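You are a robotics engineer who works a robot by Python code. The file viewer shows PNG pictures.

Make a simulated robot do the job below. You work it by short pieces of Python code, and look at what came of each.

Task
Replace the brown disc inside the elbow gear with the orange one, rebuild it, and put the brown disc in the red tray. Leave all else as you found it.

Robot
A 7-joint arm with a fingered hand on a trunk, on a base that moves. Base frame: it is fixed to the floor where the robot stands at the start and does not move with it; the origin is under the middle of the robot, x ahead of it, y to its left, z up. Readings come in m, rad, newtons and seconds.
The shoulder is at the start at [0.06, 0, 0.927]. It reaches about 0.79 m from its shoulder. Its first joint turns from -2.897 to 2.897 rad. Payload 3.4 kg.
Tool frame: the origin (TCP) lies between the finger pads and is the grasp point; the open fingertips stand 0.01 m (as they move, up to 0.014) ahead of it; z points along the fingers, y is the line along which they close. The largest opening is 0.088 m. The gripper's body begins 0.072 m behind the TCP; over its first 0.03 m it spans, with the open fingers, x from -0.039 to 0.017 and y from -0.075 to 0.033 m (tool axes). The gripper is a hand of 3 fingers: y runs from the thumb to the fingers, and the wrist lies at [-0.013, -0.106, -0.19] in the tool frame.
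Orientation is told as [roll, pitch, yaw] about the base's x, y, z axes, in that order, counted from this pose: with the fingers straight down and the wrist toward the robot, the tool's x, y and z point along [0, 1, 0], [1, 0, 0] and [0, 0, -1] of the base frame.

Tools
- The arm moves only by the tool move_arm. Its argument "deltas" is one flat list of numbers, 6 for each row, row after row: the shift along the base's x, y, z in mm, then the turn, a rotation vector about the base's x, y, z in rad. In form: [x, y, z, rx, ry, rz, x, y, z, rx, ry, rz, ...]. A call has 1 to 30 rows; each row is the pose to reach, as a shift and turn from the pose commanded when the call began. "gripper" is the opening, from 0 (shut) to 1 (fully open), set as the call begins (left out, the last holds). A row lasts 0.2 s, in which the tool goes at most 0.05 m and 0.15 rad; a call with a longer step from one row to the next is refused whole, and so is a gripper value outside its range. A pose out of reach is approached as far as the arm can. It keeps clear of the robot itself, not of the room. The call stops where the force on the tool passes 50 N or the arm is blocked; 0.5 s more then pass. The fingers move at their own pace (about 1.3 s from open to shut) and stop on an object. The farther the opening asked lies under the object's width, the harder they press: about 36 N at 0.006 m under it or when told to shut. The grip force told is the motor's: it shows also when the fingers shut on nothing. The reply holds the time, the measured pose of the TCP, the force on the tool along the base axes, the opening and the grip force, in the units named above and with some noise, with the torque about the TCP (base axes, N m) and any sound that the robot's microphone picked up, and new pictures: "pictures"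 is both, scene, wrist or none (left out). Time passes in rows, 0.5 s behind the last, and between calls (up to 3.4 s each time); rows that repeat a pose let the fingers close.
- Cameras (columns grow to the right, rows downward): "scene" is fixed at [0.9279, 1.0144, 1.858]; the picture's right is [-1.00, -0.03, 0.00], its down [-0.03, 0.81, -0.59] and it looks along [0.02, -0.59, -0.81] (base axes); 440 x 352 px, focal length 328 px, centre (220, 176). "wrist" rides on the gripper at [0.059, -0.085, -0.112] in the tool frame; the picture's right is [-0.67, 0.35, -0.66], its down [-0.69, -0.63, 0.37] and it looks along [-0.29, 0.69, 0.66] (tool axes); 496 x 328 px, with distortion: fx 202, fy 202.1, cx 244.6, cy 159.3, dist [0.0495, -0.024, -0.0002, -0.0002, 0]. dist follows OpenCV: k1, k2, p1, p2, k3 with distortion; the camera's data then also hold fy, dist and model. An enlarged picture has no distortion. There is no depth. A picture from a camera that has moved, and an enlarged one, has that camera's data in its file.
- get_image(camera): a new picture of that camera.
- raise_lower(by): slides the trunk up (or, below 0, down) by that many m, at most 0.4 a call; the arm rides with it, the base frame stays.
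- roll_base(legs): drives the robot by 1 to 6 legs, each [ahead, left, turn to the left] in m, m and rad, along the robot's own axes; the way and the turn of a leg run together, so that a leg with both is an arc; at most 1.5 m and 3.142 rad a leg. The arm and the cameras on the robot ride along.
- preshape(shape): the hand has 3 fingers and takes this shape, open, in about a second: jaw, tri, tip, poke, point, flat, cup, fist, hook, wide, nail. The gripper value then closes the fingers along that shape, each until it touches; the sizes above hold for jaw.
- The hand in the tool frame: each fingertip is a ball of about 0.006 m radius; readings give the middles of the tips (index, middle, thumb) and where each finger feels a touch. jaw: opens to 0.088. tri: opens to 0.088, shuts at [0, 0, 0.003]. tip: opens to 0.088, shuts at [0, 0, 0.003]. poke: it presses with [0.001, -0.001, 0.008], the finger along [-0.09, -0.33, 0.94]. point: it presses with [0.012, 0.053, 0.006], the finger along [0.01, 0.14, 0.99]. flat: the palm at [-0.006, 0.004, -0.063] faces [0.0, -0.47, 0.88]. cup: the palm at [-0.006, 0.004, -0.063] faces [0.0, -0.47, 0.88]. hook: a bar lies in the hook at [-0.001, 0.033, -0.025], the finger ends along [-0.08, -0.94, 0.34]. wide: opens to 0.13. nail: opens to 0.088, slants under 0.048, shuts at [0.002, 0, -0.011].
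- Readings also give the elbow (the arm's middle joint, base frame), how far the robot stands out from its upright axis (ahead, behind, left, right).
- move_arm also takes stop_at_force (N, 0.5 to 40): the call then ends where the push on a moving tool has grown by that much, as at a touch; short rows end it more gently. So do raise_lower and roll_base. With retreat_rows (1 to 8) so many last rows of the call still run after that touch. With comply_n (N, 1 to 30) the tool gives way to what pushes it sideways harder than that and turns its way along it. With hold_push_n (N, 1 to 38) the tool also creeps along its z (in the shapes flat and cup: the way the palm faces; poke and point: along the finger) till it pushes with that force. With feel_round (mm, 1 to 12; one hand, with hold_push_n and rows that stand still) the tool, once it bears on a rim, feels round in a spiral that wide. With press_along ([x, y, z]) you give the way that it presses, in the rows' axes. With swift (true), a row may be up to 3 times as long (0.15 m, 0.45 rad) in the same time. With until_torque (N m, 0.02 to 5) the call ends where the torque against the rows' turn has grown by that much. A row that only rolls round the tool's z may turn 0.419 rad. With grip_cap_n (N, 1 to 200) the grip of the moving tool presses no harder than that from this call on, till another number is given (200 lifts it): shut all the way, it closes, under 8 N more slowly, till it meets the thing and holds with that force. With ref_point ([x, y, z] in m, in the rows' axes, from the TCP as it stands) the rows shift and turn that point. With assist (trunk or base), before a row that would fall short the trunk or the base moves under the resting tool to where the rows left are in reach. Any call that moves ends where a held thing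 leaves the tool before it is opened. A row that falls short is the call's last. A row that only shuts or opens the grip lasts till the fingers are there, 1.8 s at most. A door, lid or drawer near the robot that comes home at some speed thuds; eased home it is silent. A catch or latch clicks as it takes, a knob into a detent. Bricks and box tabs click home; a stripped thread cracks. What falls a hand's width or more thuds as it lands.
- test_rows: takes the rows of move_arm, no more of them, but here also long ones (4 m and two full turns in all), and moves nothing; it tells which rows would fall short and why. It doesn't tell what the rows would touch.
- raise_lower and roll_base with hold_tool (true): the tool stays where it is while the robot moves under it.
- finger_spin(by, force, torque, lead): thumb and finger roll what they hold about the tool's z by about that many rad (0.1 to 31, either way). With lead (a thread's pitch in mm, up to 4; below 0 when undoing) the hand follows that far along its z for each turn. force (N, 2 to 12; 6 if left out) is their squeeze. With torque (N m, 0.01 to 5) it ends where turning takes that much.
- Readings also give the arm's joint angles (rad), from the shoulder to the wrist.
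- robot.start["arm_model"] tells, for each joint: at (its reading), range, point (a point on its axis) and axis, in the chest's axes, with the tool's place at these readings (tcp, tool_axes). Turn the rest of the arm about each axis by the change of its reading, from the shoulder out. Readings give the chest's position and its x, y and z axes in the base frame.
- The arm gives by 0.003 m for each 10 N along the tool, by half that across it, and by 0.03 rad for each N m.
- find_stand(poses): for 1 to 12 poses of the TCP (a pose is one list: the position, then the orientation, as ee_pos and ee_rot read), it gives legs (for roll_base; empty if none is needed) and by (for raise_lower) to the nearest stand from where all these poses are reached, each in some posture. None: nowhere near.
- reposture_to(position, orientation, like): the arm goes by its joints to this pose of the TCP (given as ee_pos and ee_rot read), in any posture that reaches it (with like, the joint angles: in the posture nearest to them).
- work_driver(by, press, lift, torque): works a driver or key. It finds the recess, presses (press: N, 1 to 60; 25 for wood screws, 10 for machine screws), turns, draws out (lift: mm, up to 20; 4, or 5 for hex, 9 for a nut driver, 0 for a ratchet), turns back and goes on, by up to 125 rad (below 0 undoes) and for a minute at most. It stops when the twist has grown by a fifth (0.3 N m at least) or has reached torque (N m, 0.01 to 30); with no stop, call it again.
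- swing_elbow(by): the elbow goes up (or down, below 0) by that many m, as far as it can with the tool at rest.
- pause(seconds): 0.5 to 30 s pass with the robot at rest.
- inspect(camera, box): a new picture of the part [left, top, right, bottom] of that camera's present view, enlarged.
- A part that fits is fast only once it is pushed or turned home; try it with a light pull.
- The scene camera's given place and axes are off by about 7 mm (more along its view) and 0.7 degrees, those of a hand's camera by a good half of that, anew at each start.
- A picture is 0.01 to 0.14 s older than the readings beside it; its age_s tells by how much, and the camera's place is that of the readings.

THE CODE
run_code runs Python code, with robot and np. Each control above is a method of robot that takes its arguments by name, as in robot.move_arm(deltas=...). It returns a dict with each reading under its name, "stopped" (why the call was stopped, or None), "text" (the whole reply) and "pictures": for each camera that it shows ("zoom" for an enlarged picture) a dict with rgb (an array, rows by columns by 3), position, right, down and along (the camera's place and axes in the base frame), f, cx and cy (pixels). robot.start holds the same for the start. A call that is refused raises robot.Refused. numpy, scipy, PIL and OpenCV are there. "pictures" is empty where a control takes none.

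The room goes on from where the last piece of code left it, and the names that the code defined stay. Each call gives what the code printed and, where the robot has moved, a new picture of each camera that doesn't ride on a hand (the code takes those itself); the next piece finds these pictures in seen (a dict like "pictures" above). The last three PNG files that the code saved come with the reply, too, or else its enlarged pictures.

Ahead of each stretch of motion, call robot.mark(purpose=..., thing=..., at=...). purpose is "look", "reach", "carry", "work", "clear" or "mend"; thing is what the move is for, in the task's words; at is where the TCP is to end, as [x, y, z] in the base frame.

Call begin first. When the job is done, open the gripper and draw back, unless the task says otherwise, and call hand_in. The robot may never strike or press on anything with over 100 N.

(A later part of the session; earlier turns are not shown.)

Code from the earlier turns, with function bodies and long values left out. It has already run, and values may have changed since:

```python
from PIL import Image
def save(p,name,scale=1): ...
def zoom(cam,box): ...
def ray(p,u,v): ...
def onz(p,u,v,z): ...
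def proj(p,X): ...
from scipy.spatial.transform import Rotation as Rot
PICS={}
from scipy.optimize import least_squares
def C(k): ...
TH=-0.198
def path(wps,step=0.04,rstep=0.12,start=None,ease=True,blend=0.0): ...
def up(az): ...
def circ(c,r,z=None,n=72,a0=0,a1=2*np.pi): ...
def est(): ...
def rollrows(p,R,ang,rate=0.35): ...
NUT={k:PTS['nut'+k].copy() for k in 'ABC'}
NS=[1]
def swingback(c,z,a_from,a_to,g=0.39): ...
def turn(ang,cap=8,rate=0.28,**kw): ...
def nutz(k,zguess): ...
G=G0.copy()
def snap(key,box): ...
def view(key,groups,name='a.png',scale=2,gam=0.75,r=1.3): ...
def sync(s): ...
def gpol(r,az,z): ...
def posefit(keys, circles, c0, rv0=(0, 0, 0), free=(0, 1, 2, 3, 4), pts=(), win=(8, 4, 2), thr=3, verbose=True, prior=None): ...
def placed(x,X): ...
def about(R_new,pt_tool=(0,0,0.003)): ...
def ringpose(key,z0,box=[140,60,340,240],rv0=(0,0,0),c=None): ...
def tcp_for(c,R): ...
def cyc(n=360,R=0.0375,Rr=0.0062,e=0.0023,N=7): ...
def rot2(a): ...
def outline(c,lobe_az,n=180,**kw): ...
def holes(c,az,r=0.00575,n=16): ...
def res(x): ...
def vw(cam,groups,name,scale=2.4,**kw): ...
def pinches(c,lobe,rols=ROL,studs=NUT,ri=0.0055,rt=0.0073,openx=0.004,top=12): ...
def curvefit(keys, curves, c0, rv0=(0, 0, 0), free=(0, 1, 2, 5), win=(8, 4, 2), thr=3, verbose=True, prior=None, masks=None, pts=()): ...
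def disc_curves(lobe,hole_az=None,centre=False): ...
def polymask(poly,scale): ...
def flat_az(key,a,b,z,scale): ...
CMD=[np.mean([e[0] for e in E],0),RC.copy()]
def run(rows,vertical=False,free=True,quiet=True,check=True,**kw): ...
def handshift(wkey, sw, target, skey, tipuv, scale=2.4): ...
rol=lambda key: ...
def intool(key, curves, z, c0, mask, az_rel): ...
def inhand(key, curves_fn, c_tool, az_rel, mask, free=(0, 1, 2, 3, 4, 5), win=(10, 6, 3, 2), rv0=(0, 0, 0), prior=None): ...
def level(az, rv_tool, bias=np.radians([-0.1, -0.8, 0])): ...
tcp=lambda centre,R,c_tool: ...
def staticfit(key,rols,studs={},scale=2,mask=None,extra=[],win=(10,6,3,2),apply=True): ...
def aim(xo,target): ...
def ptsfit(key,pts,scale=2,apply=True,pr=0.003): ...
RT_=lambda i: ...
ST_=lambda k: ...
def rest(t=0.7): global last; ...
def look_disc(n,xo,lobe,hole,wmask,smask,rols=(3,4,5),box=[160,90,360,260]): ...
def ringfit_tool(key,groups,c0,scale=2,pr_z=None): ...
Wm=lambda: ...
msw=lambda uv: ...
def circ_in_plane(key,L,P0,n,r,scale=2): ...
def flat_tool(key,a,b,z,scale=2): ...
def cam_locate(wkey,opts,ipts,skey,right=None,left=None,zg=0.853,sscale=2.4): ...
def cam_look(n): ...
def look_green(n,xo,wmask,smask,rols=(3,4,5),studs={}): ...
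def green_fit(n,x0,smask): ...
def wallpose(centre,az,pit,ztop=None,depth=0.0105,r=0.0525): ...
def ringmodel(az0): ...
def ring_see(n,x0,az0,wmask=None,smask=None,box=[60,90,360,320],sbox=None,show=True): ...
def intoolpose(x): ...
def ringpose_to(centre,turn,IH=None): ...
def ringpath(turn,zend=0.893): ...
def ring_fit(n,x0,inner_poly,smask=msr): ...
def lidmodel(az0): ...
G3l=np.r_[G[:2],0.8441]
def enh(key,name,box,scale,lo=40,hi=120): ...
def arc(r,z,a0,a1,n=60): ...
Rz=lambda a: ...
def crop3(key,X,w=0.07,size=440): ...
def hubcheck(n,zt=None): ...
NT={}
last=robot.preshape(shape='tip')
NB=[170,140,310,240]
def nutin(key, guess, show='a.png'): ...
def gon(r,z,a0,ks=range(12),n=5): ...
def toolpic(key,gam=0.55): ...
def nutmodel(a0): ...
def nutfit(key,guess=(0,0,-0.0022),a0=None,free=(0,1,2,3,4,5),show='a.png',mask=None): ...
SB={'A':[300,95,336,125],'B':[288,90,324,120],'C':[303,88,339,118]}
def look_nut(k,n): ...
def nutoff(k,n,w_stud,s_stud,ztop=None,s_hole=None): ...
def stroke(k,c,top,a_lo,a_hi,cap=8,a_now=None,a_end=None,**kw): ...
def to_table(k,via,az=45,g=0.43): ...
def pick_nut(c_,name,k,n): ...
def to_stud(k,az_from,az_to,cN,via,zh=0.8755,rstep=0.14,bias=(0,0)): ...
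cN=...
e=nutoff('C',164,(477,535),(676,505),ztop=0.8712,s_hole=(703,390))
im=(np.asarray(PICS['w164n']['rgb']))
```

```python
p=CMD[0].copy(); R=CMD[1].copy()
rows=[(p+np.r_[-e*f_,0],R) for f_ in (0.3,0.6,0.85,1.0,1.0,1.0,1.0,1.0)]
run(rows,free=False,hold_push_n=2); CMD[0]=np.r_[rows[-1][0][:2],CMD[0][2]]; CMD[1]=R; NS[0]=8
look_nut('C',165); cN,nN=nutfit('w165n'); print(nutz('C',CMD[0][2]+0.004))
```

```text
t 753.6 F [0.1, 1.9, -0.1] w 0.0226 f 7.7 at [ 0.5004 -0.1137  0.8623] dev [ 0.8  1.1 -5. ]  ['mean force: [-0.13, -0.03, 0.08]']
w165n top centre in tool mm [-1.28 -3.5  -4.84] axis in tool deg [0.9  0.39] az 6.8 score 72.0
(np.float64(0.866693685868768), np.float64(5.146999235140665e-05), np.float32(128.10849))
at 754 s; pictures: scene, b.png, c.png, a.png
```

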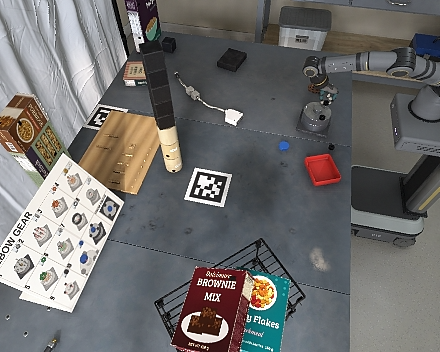

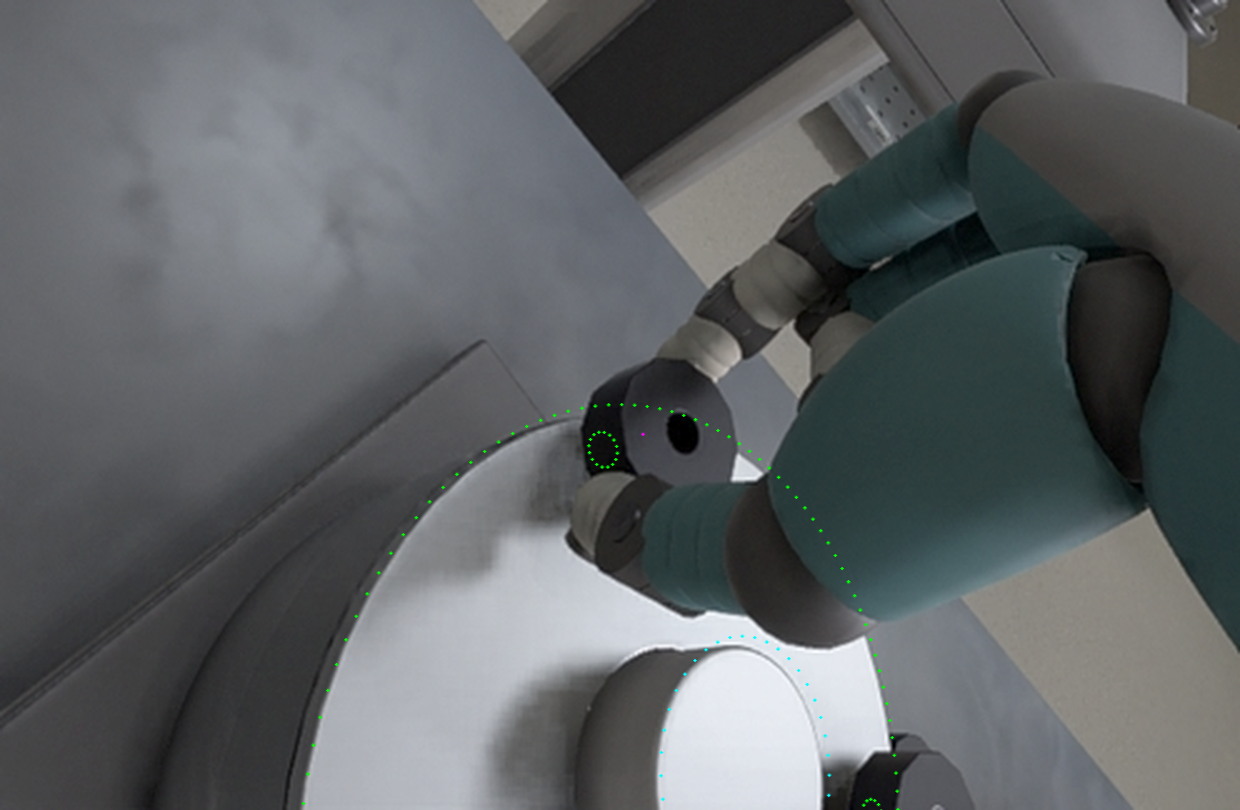

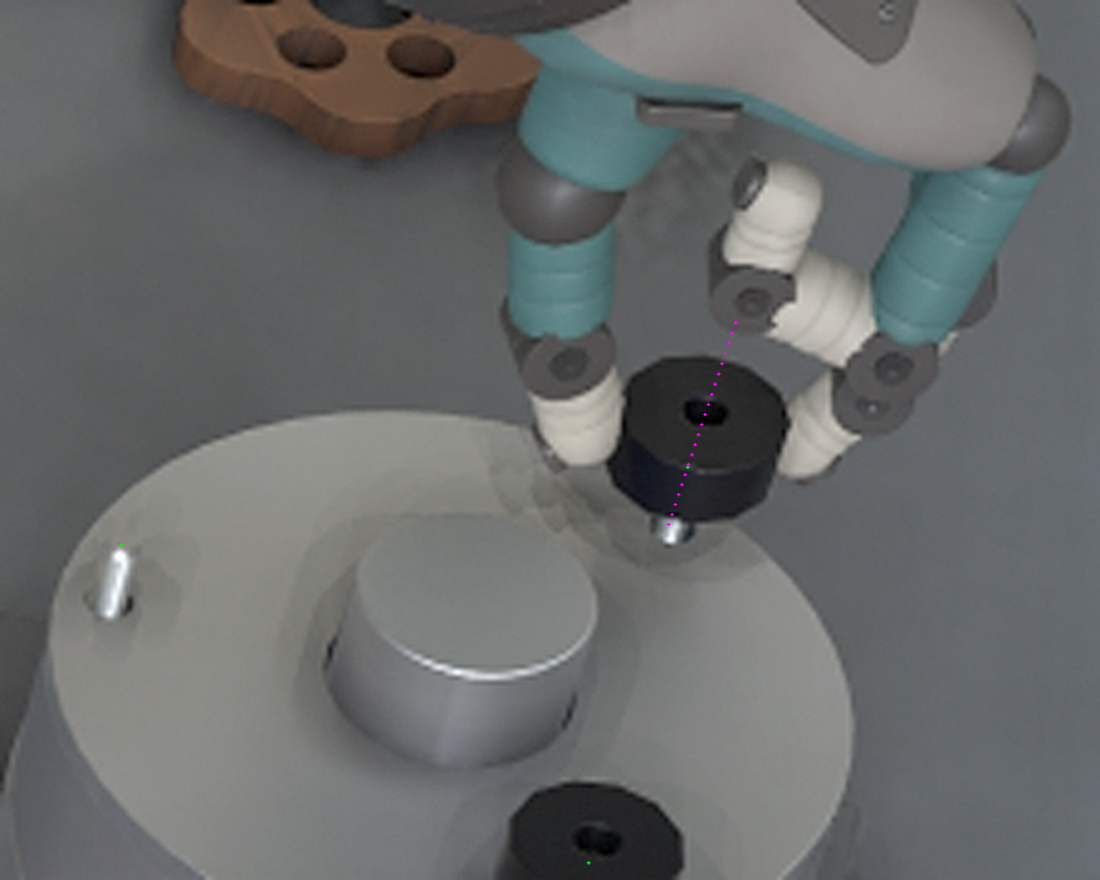

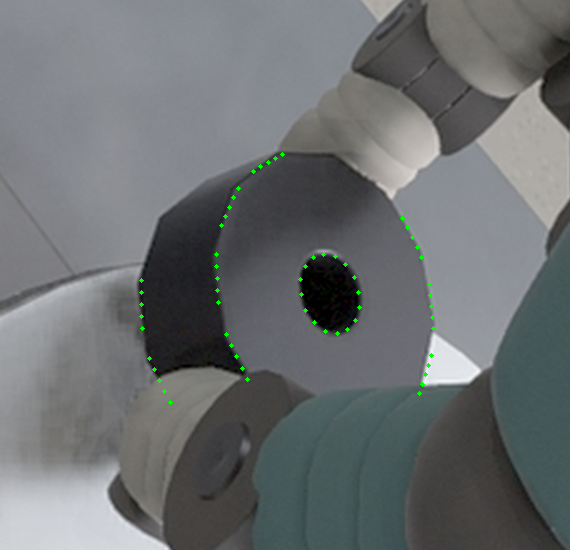

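```python
robot.mark(purpose='work',thing='second thumb nut',at=[float(NUT['C'][0]),float(NUT['C'][1]),0.858])
p=CMD[0]+[0.0008,0.0010,0]; R=CMD[1].copy()
rows=[(p,R),(p,R)]+rollrows(p,R,np.radians(-178),0.28)
run(rows,free=False,hold_push_n=2); CMD[0]=np.r_[p[:2],CMD[0][2]]; CMD[1]=rows[-1][1].copy(); NS[0]=8
print(last['touch'],last['torque'],last['ee_rot'])
PICS['s166']=zoom('scene',SB['C']); snap('w166n',NB); c_,n_=nutfit('w166n'); save(PICS['s166'],'b.png',2); print(nutz('C',0.8637))
```

```text
t 757.3 F [2.2, 2.4, 2.3] w 0.019 f 6.9 at [ 0.4998 -0.1115  0.8594] dev [-0.6  2.3 -2.9]  []
[[-0.0018, 0.0124, 0.0044], None, [-0.0008, -0.0128, 0.0023]] [-0.01, -0.03, 0.03] [0.0, 0.001, -0.032]
w166n top centre in tool mm [-1.19 -1.45 -4.32] axis in tool deg [ 0.63 -0.79] az -10.9 score 72.9
(np.float64(0.86368379345808), np.float64(0.00011597083279060255), np.float32(124.16446))
at 757 s; pictures: scene, a.png, b.png
```

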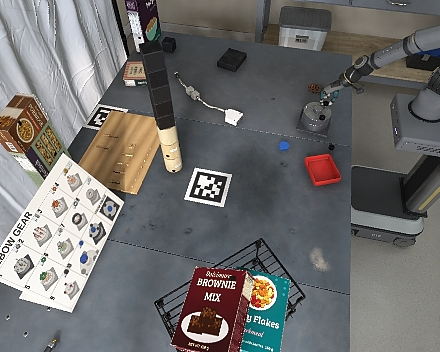

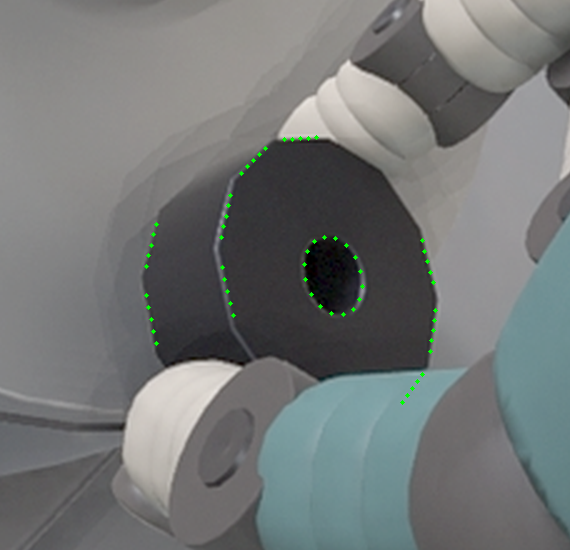

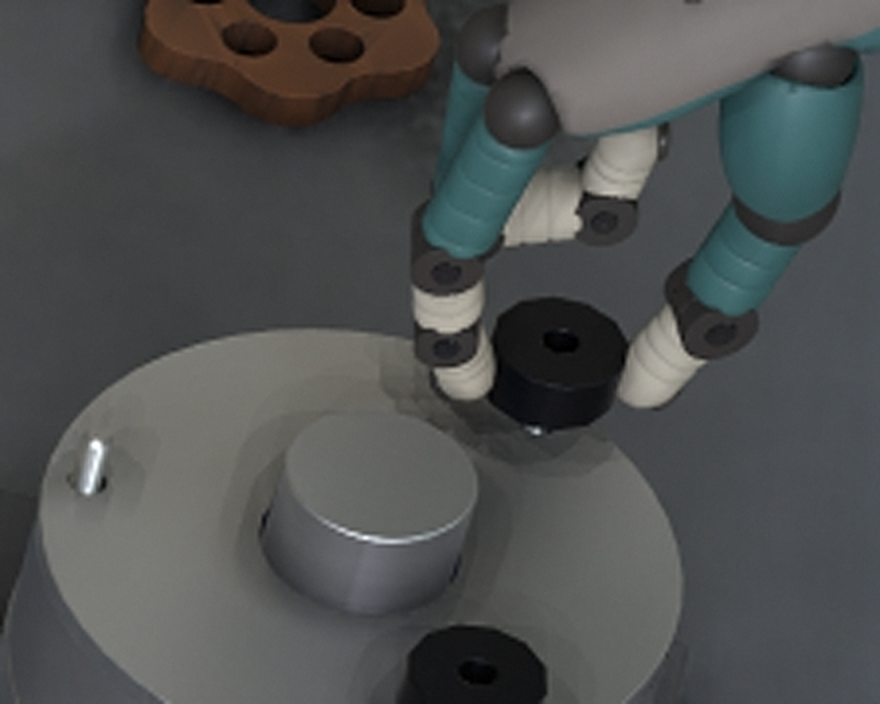

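```python
cC=CMD[0][:2]+[0,-0.0008]; top=0.8637
for i in range(7):
    t=stroke('C',cC,top+0.0003,10,188)
    if abs(t-(top-0.0005))>0.0004: print('not as expected'); break
    top=0.5*(top-0.0005)+0.5*t
snap('w167n',NB); c_,n_=nutfit('w167n')
```

```text
t 760.3 F [0.3, -0.2, -0.2] w 0.0348 f 0.0 at [ 0.5    -0.1127  0.8618] dev [-0.4  1.9  0.5]  []
  t 764.5 F [1.2, 0.4, -0.8] w 0.0231 f 3.5 at [ 0.4998 -0.1134  0.8611] dev [-0.5  1.1 -0.2]  []
C top 0.8632 res 0.0001 128 T [-0.01, -0.03, 0.04] touch [[-0.0001, 0.0128, 0.0029], None, [-0.0005, -0.0116, 0.0019]] yaw 9.9
  t 768.1 F [0.0, 0.7, -0.1] w 0.034 f 0.0 at [ 0.5002 -0.1132  0.8604] dev [-0.2  1.3 -0.4]  []
  t 772.3 F [2.4, 1.7, 0.1] w 0.0207 f 8.4 at [ 0.5007 -0.1135  0.8608] dev [ 0.3  1.1 -0. ]  []
C top 0.8627 res 0.0001 125 T [0.0, 0.0, 0.05] touch [[0.0, 0.0128, 0.0032], None, [0.0004, -0.0125, 0.002]] yaw 9.6
  t 775.9 F [0.4, 0.0, 0.5] w 0.0344 f 0.0 at [ 0.5005 -0.1146  0.8593] dev [ 0.1  0.  -1. ]  []
  t 780.3 F [3.1, 3.1, 0.0] w 0.0221 f 8.3 at [ 0.5011 -0.1124  0.8589] dev [ 0.7  2.2 -1.4]  []
C top 0.8622 res 0.0001 127 T [0.04, 0.0, 0.01] touch [[-0.0001, 0.0134, 0.0032], None, [0.0002, -0.0119, 0.0019]] yaw 9.6
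  t 784.6 F [-0.1, -0.1, -0.6] w 0.0346 f 0.0 at [ 0.5009 -0.1141  0.8589] dev [ 0.5  0.4 -0.8]  []
  t 788.6 F [3.1, 1.9, 0.0] w 0.0205 f 8.4 at [ 0.5005 -0.1126  0.8581] dev [ 0.1  2.  -1.7]  []
C top 0.8617 res 0.0002 124 T [0.03, -0.04, 0.04] touch [[-0.0001, 0.0129, 0.0041], None, [0.0011, -0.0118, 0.0024]] yaw 9.5
  t 792.2 F [-0.2, -0.2, 0.1] w 0.0342 f 0.1 at [ 0.5019 -0.1121  0.8597] dev [1.6 2.5 0.3]  []
  t 796.6 F [4.3, 1.7, 0.5] w 0.0228 f 8.4 at [ 0.4997 -0.1139  0.8586] dev [-0.7  0.7 -0.7]  []
C top 0.8612 res 0.0001 121 T [0.03, -0.01, 0.02] touch [[0.0007, 0.0126, 0.0028], None, [0.0025, -0.0121, 0.0018]] yaw 9.5
  t 800.2 F [-0.8, -0.2, 0.2] w 0.0345 f 0.0 at [ 0.4999 -0.1129  0.8585] dev [-0.5  1.7 -0.3]  []
  t 804.1 F [2.9, 2.4, 0.1] w 0.0216 f 8.4 at [ 0.5001 -0.113   0.8582] dev [-0.3  1.6 -0.7]  []
C top 0.8608 res 0.0001 123 T [0.01, -0.01, 0.04] touch [[-0.0002, 0.0129, 0.0028], None, [0.0006, -0.0125, 0.002]] yaw 9.6
  t 808.2 F [0.0, -0.2, 0.8] w 0.0333 f 0.1 at [ 0.5006 -0.1132  0.8577] dev [ 0.3  1.3 -0.7]  []
  t 812.2 F [4.9, 2.1, 0.0] w 0.0185 f 8.3 at [ 0.5004 -0.1131  0.8581] dev [-0.   1.5 -0.2]  []
C top 0.8602 res 0.0 124 T [0.01, -0.04, 0.03] touch [[0.0001, 0.013, 0.0038], None, [0.0009, -0.0124, 0.0017]] yaw 9.5
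w167n top centre in tool mm [ 0.04 -1.39 -2.78] axis in tool deg [ 0.96 -0.3 ] az 9.6 score 71.1
at 812 s; pictures: scene, a.png
```

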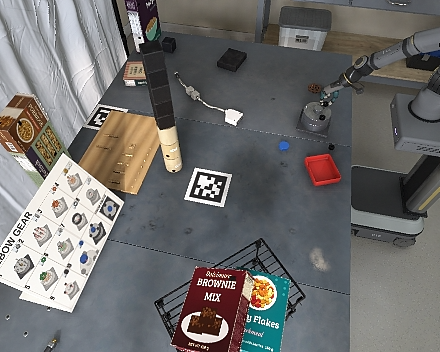

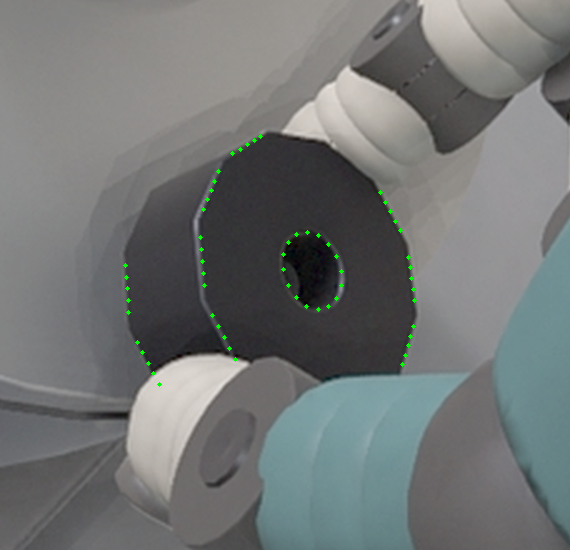

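```python
def snug(k,c,a_lo,a_hi,top=0.8602):
    swingback(c,top-0.0022,a_lo,a_hi); CMD[0]=np.r_[c,top-0.0022]; CMD[1]=up(a_hi)
    r=turn(np.radians(a_lo-a_hi),cap=20,rate=0.14,until_torque=0.2)
    print('T',r['torque'],'yaw',round(np.degrees(r['ee_rot'][2]-TH),1),r['touch'],nutz(k,0.860),[l for l in r['text'].split('\n') if l.startswith('heard')])
snug('C',cC+[0.0006,0.0003],10,188)
snap('w168n',NB); c_,n_=nutfit('w168n')
```

```text
t 816.1 F [0.5, 1.3, 0.1] w 0.0356 f 0.0 at [ 0.5006 -0.1128  0.8567] dev [-0.4  1.5 -1.3]  []
  t 823.0 F [0.2, 5.0, 0.4] w 0.0195 f 20.0 at [ 0.4995 -0.1105  0.8561] dev [-1.5  3.8 -1.9] STOP stopped in row 23: the torque grew by the amount asked; the commanded  []
T [0.0, 0.03, 0.09] yaw 28.8 [[-0.0007, 0.013, 0.003], None, [0.0014, -0.0108, 0.0021]] (np.float64(0.8600281652482724), np.float64(9.475094792723572e-05), np.float32(117.8171)) []
w168n top centre in tool mm [-2.91 -1.9  -3.15] axis in tool deg [1.74 2.18] az -6.5 score 65.7
at 823 s; pictures: scene, a.png
```

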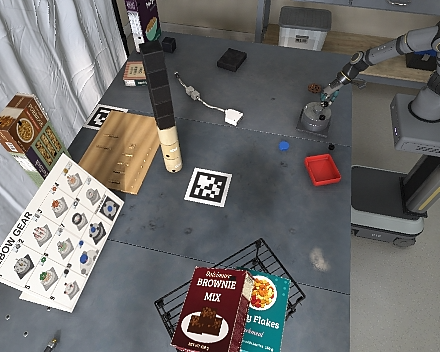

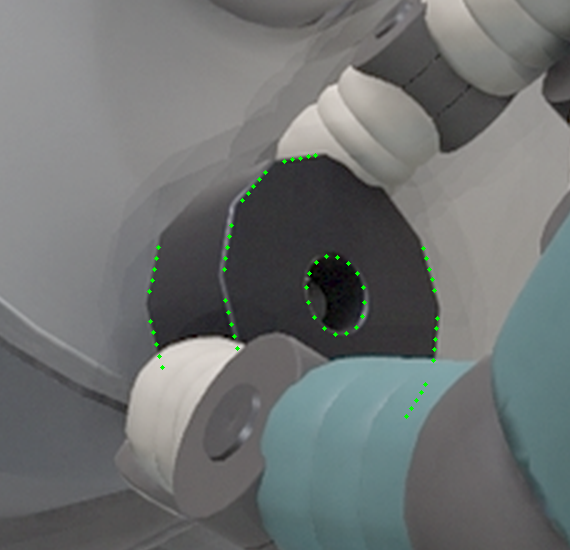

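```python
NT['B']=NT['B']+[-0.0003,-0.0012,0]
to_table('B',[(np.array([0.497,-0.095,0.885]),up(31)),(np.array([0.488,-0.02,0.884]),up(38)),(np.array([0.484,0.042,0.868]),up(44))])
snap('w169n',NB); c_,n_=nutfit('w169n')
PICS['s169']=zoom('scene',[310,128,350,160]); view('s169',[circ(NT['B'],0.013,n=24)],'b.png',2,r=1)
```

```text
t 825.6 F [-0.2, -0.1, 0.9] w 0.038 f 0.1 at [ 0.5006 -0.1116  0.8708] dev [ 1.1 -1.   0.6]  []
14
  t 828.6 F [0.4, 0.2, 1.1] w 0.038 f 0.0 at [0.4824 0.0678 0.776 ] dev [ 0.2 -0.8  0.3]  []
w169n top centre in tool mm [ 1.72  0.25 -1.69] axis in tool deg [-0.93 -0.42] az 14.1 score 75.1
at 829 s; pictures: scene, a.png, b.png
```

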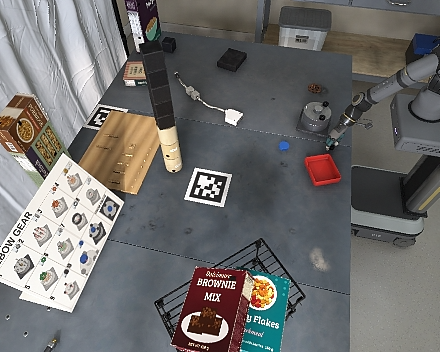

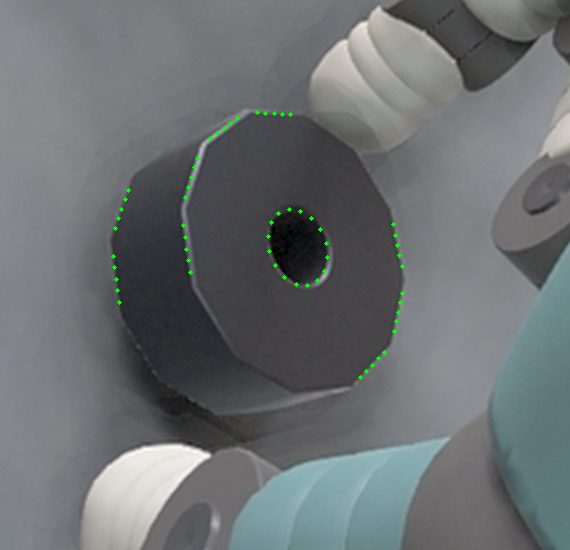

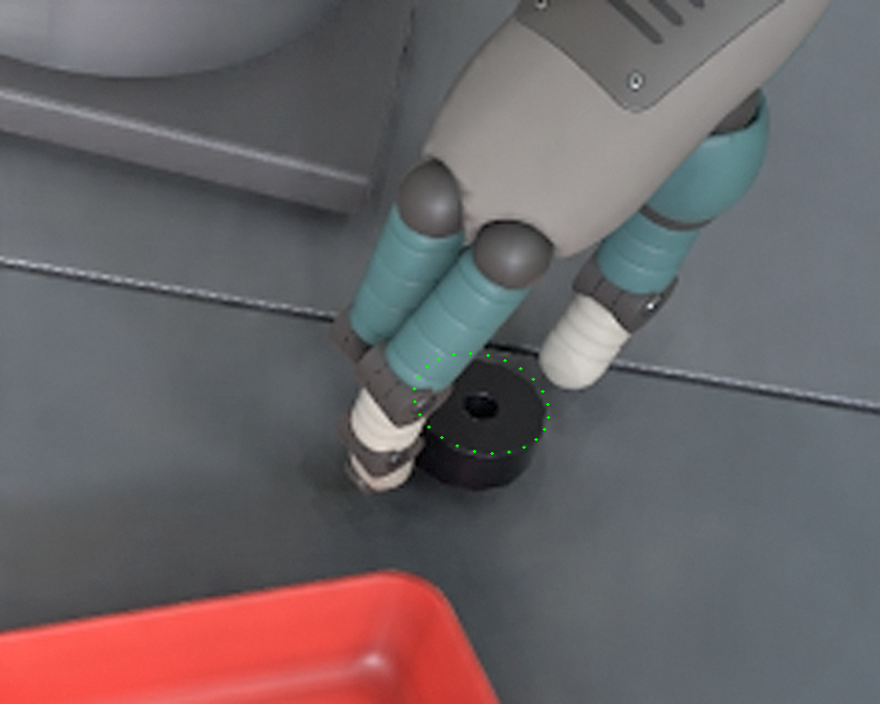

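```python
cN,nN=pick_nut(c_*[0.85,0.85,1],'third thumb nut','B',170)
if np.abs(np.degrees(nN[:2])).max()<4 and last['grip_width']>0.015:
    to_stud('B',45,118,cN,[(0.492,0.055,0.848),(0.518,0.015,0.886),(0.572,-0.065,0.893)],zh=0.874,bias=(0.001,0))
    look_nut('B',171); cN,nN=nutfit('w171n'); print(est()[0]-CMD[0])
    im=(np.asarray(PICS['w171n']['rgb'])); Image.fromarray(im).crop((130,180,230,250)).resize((1000,700),Image.LANCZOS).save('b.png')
```

```text
t 829.4 F [-0.3, -0.3, 0.2] w 0.038 f 0.1 at [0.4829 0.0702 0.7763] dev [ 0.2 -0.1  0.4]  []
  t 831.3 F [0.3, -0.4, 0.7] w 0.0238 f 8.0 at [0.4829 0.0704 0.7761] dev [0.2 0.  0.3]  ['mean force: [0.09, 0.1, -0.02]']
    ['fingertips: [[0.0, 0.0148, 0.0028], [-0.0082, -0.003, -0.046], [-0.0003, -0.0182, 0.0024]]', 'touch: [[0.0001, 0.0115, 0.0025], -, [0.001, -0.014, 0.0021]]']
  t 832.5 F [-0.2, 0.2, -0.4] w 0.0238 f 8.3 at [0.4861 0.0695 0.8008] dev [ 3.4 -0.8 -0. ]  []
w170n top centre in tool mm [-0.49 -2.91 -2.37] axis in tool deg [-0.04  1.45] az 9.6 score 73.8
14
  t 835.7 F [-0.5, 1.0, -0.1] w 0.0225 f 7.8 at [ 0.5877 -0.0927  0.8751] dev [-0.2 -0.9  1.1]  []
w171n top centre in tool mm [-0.79 -3.4  -3.73] axis in tool deg [-0.3  -0.36] az 6.1 score 78.1
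[-0.0001 -0.0006  0.0008]
at 836 s; pictures: scene, c.png, a.png, b.png
```

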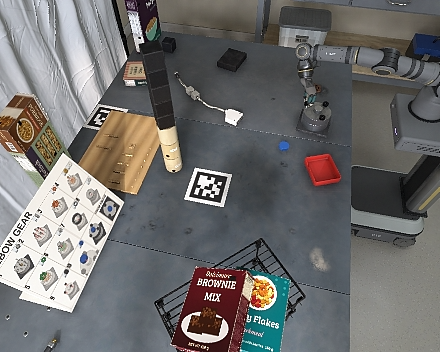

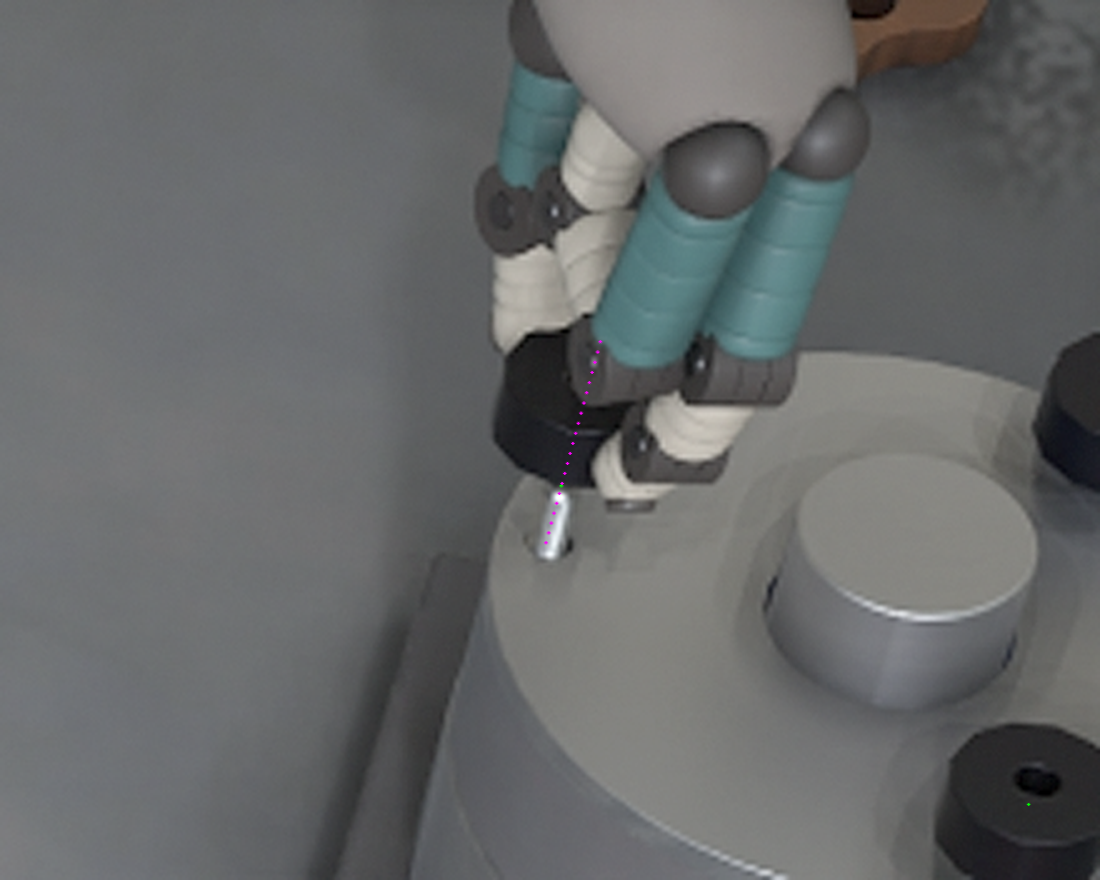

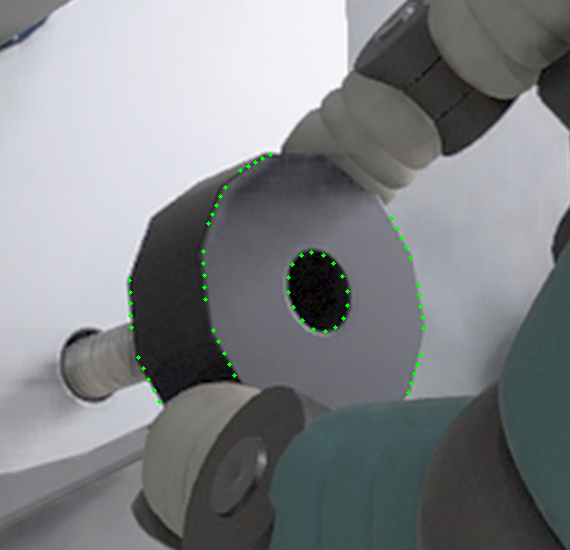

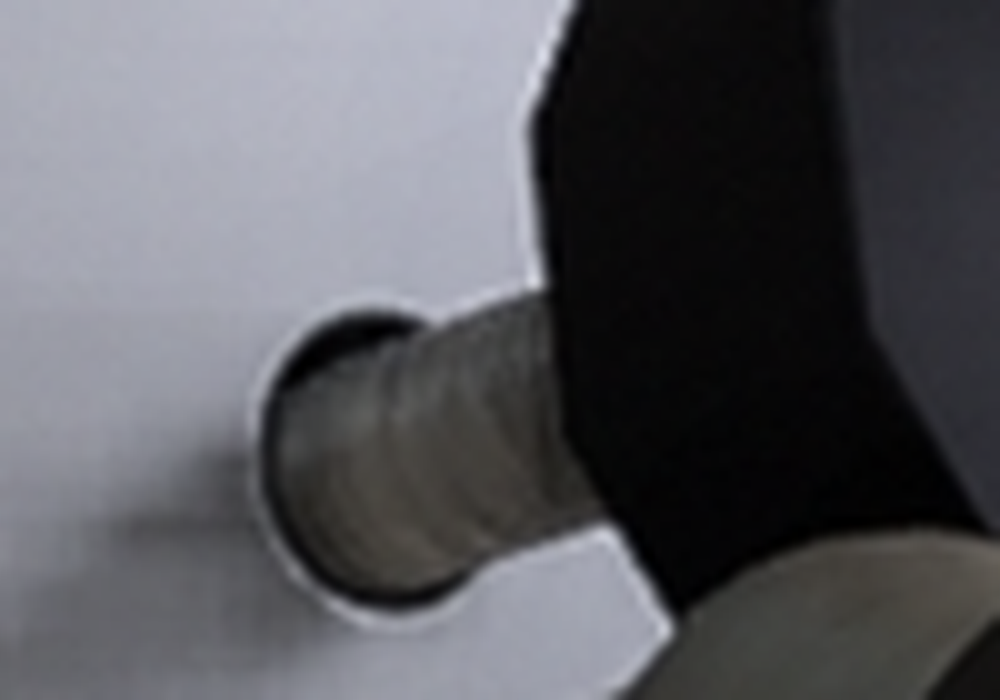

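```python
snap('w171f',[60,20,340,290])
view('w171f',[np.vstack([G3l+c_ for c_ in lidmodel(113.7)]),[np.r_[NUT[j][:2],0.860] for j in 'AC'],circ(np.r_[G[:2],0.8620],0.0178,n=40)],'a.png',2.5,r=1)
im=(np.asarray(PICS['s171']['rgb'])/255.)**0.6*255; Image.fromarray(im.astype(np.uint8)).crop((180,120,280,235)).resize((800,920),Image.LANCZOS).save('b.png')
```

```text
at 836 s; pictures: a.png, b.png
```

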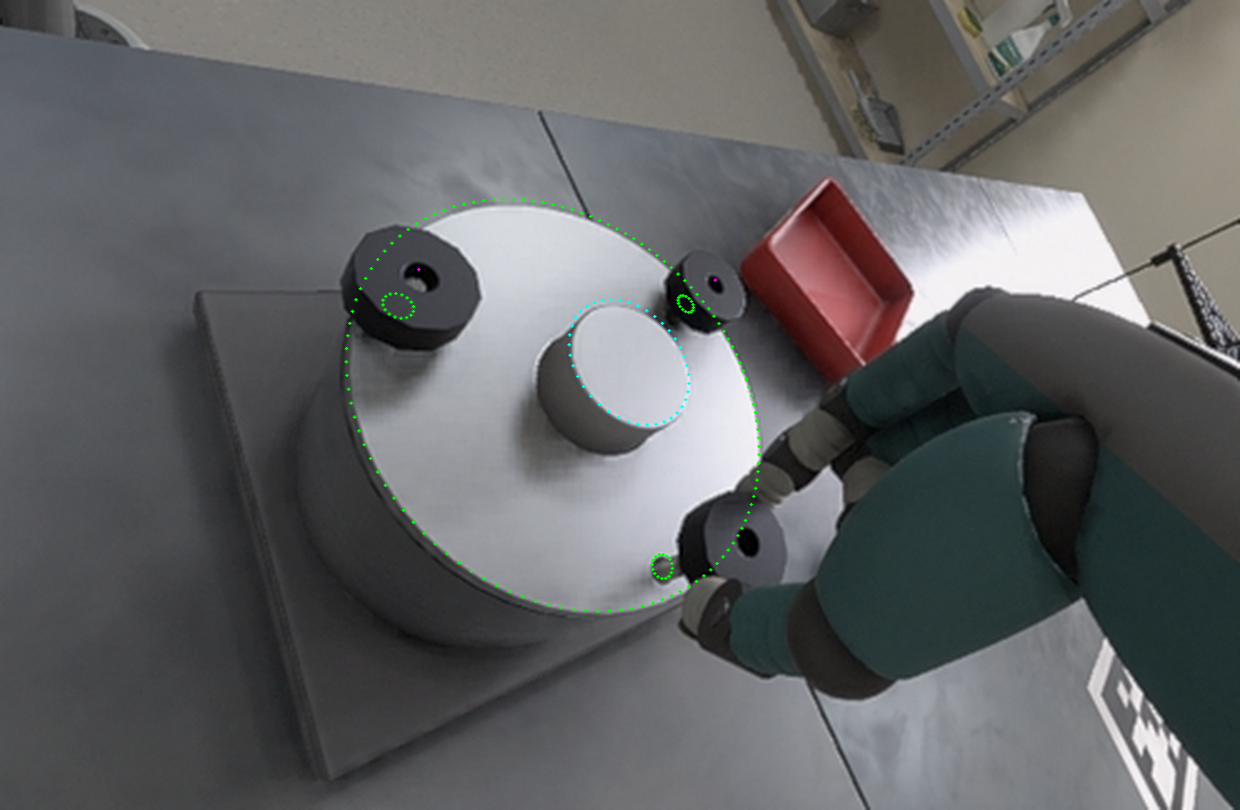

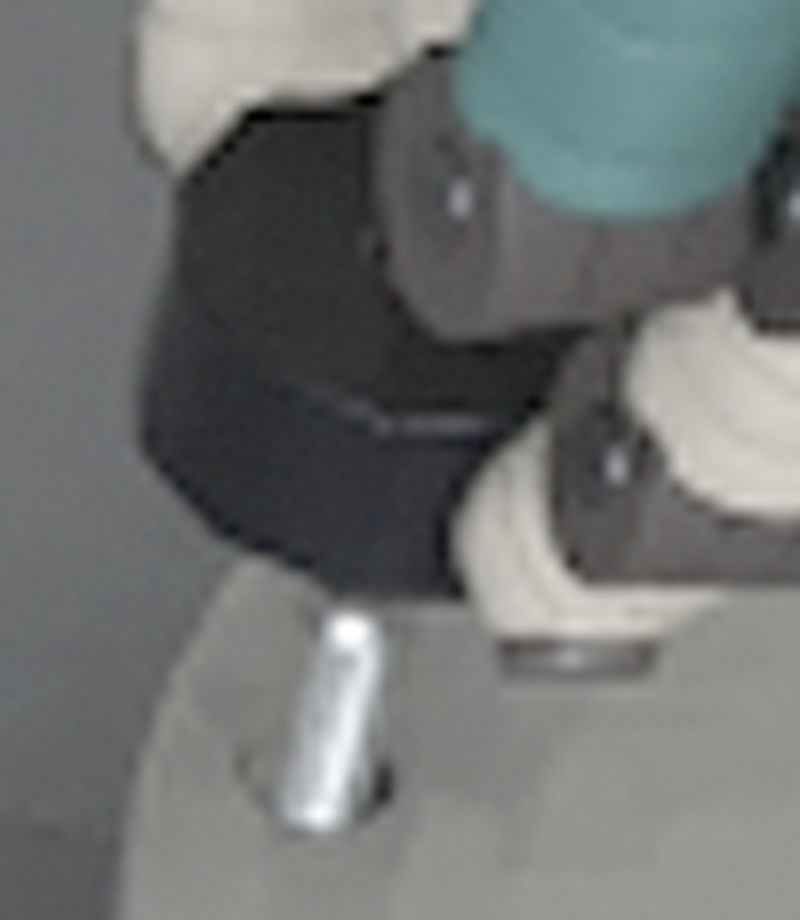

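```python
def campfit(obs,sp=0.002,sr=np.radians(0.5)):
    def mod(cam,y):
        q=dict(cam); D=Rot.from_rotvec(y[3:]).as_matrix(); q['position']=CMD[0]+D@(cam['position']-CMD[0])+y[:3]
        for a in ('right','down','along'): q[a]=D@np.array(cam[a])
        return q
    f=least_squares(lambda y:np.r_[np.concatenate([(proj(mod(C(k),y),np.array(X))[0]-np.array(uv))/w for k,X,uv,w in obs]),y[:3]/sp,y[3:]/sr],np.zeros(6),x_scale=[.001]*3+[.01]*3)
    print('shift mm',(f.x[:3]*1000).round(2),'deg',np.degrees(f.x[3:]).round(2),f.fun.round(1)); return lambda k:mod(C(k),f.x)
cm=campfit([('w171f',np.r_[NUT['C'][:2],0.860],np.array([421,277])/2.5,0.5),('w171f',np.r_[NUT['A'][:2],0.860],np.array([716,285])/2.5,0.5),('w171n',np.r_[NUT['B'][:2]+[-0.0004,0.0002],0.8441],(169.2,226.0),1.0)])
uvh=proj(toolpic('w171n'),up(0)@cN)[0]
cs=C('s171'); pt=lambda u,v:np.array([180+u/8,120+v/8])
Vt=[pt(248,108),pt(178,185),None,None,pt(383,422)]; Vb={2:pt(142,440),3:pt(215,537),4:pt(345,598)}
def res(y):
    out=[]
    vx=lambda k,r,dz:y[:3]+[r*np.cos(y[3]+k*np.pi/6),r*np.sin(y[3]+k*np.pi/6),dz]
    for k,uv in enumerate(Vt):
        if uv is not None: out+=list(proj(cs,vx(k+(0 if k<2 else 1),0.0128,0))[0]-uv)
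    for k,uv in Vb.items(): out+=list(proj(cs,vx(k+1,0.013,-0.010))[0]-uv)
    out+=list((proj(cm('w171n'),y[:3])[0]-uvh)/1.0)
    return np.array(out)
f=least_squares(res,np.r_[NUT['B'][:2],0.8775,np.radians(-75)],x_scale=[.001]*3+[.1]); print(f.x,np.degrees(f.x[3]),f.fun.round(1)); e=f.x[:2]-NUT['B'][:2]; print('offset mm',e*1000, CMD[0])
# the stud line in the wrist picture alone
cam=cm('w171n'); o,d=ray(cam,130+47.5,180+44.5); nrm=np.array([-d[1],d[0],0]); nrm/=np.linalg.norm(nrm); print(nrm,(onz(cam,*uvh,f.x[2])-o)@nrm*1000,e@nrm[:2]*1000)
```

```text
shift mm [-1.41  0.18  0.61] deg [ 0.04  0.06 -0.  ] [-0.1 -0.   0.1 -0.   0.  -0.1 -0.7  0.1  0.3  0.1  0.1 -0. ]
[ 0.5899 -0.0938  0.877  -1.2163] -69.69042299867093 [ 5.4 -3.2  0.9 -6.2  2.5  2.5 -2.3  5.2  0.7  3.3  1.7  1.2  2.   5. ]
offset mm [1.6314 0.7192] [ 0.5878 -0.0921  0.8744]
[-0.9368  0.3499  0.    ] -0.2168061232510814 -1.2766347493184085
at 836 s; pictures: none, as the robot has not moved
```

```python
VV=[(pt(248,108),0),(pt(178,185),0),(pt(383,422),0),(pt(142,440),-0.01),(pt(215,537),-0.01),(pt(345,598),-0.01)]
ang=[]
for uv,dz in VV:
    X=onz(cs,*uv,0.8775+dz)-np.r_[NUT['B'][:2],0]; a=np.degrees(np.arctan2(X[1],X[0])); ang.append(np.round((a-4.1)/30)*30); print(round(a,1),np.hypot(*X[:2]).round(4),ang[-1]+4.1)
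def res(y):
    out=[]
    for (uv,dz),a in zip(VV,ang):
        a=np.radians(a)+y[3]; out+=list(proj(cs,y[:3]+[0.0129*np.cos(a),0.0129*np.sin(a),dz])[0]-uv)
    out+=list((proj(cm('w171n'),y[:3])[0]-uvh)/1.0)
    return np.array(out)
f=least_squares(res,np.r_[NUT['B'][:2],0.8775,np.radians(4.1)],x_scale=[.001]*3+[.1]); print(f.x,np.degrees(f.x[3]),f.fun.round(1)); e=f.x[:2]-NUT['B'][:2]; print('offset mm',e*1000, CMD[0])
print(nrm,(onz(cam,*uvh,f.x[2])-o)@nrm*1000,e@nrm[:2]*1000)
```

```text
-46.3 0.0123 -55.9
-15.7 0.0128 -25.9
69.4 0.0134 64.1
12.8 0.0131 4.1
43.0 0.0139 34.1
71.3 0.0142 64.1
[ 0.5885 -0.0938  0.8774  0.1792] 10.267112018958159 [-0.4 -0.2 -0.2 -0.1  0.3  0.8 -0.4  0.5 -0.1 -0.5 -0.4 -0.9 -0.3 -0.6]
offset mm [0.2456 0.7273] [ 0.5878 -0.0921  0.8744]
[-0.9368  0.3499  0.    ] -0.21600094541663648 0.024397623061364716
at 836 s; pictures: none, as the robot has not moved
```

```python
R=CMD[1].copy(); p1=CMD[0]+[-0.0003,-0.0007,0]; NS[0]=8
rows=[(p1+[0,0,-dz],R) for dz in np.arange(0.001,0.0185,0.002)]
run(rows,vertical=True,free=False,stop_at_force=2.5); print(last['touch'],last['torque'])
look_nut('B',172); cN,nN=nutfit('w172n')
```

```text
t 838.6 F [-1.8, 1.8, -0.5] w 0.0224 f 7.6 at [ 0.5883 -0.0929  0.8606] dev [ 0.8 -0.1  3.2] STOP stopped in row 9: the force on the tool changed by as much as was aske []
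[[0.0005, 0.0124, 0.0033], None, [0.0001, -0.0125, 0.0015]] [0.0, 0.05, 0.0]
w172n top centre in tool mm [-0.04 -2.6  -3.71] axis in tool deg [ 0.69 -1.25] az 8.7 score 77.8
at 839 s; pictures: scene, b.png, c.png, a.png
```

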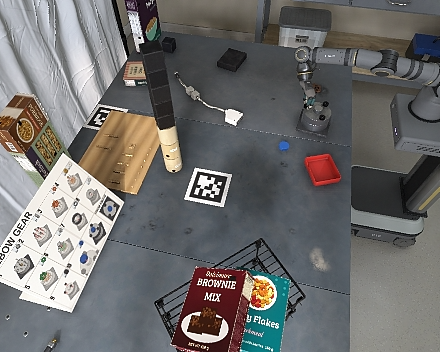

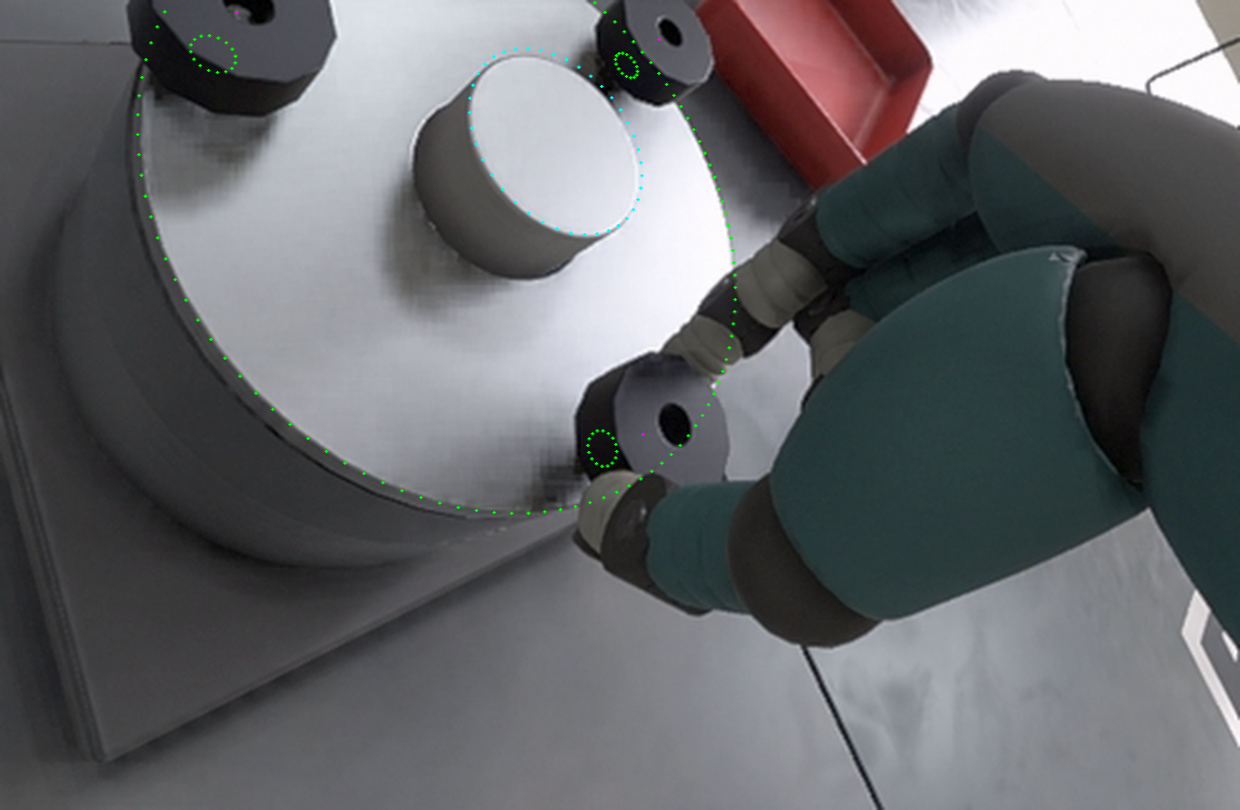

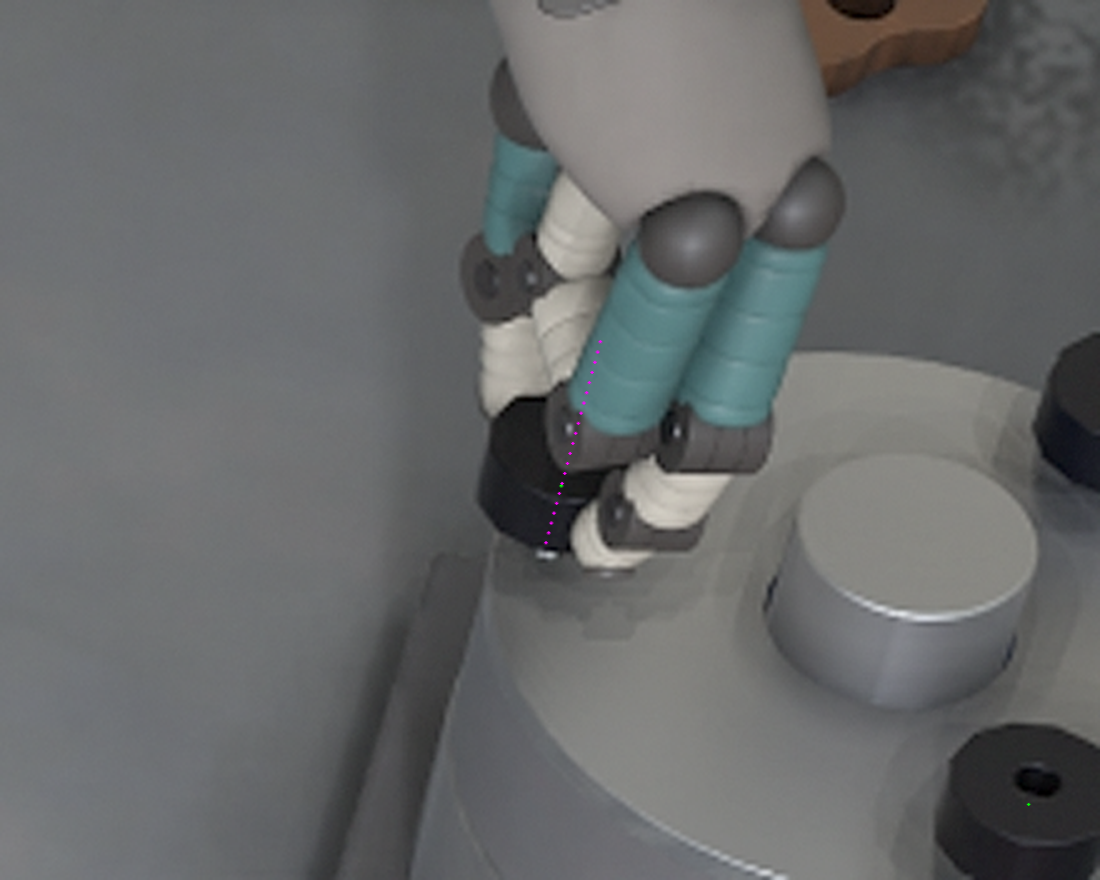

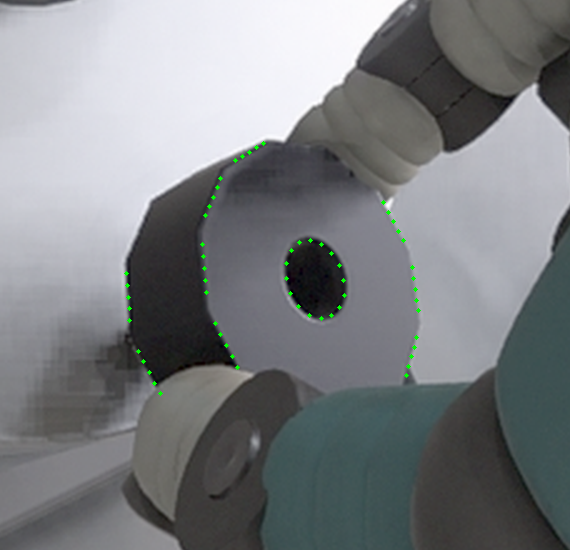

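```python
robot.mark(purpose='work',thing='third thumb nut',at=[float(NUT['B'][0]),float(NUT['B'][1]),0.858])
p=CMD[0]+[-0.0002,-0.0003,0]; R=CMD[1].copy()
rows=rollrows(p,R,np.radians(-178),0.28)
run(rows,free=False,hold_push_n=2); CMD[0]=np.r_[p[:2],CMD[0][2]]; CMD[1]=rows[-1][1].copy(); NS[0]=8
print(last['touch'],last['torque'],last['ee_rot'])
PICS['s173']=zoom('scene',SB['B']); snap('w173n',NB); c_,n_=nutfit('w173n'); save(PICS['s173'],'b.png',2); print(nutz('B',0.8637))
```

```text
Traceback (most recent call last):
  File "code267", line 4, in <module>
    run(rows,free=False,hold_push_n=2); CMD[0]=np.r_[p[:2],CMD[0][2]]; CMD[1]=rows[-1][1].copy(); NS[0]=8
    ~~~^^^^^^^^^^^^^^^^^^^^^^^^^^^^^^^
  File "code125", line 5, in run
    if 'fall short' in t: raise RuntimeError(t.split('fingertips')[0])
                          ^^^^^^^^^^^^^^^^^^^^^^^^^^^^^^^^^^^^^^^^^^^^
RuntimeError: would fall short: row 11, 12, 13 (row 11: joint 7 at its end (1 is at the shoulder); short by 0.001 m and 0.227 rad; another posture of the arm reaches the last pose; with assist the robot looks for a place from which the rows are in reach)
at 839 s; pictures: scene
```

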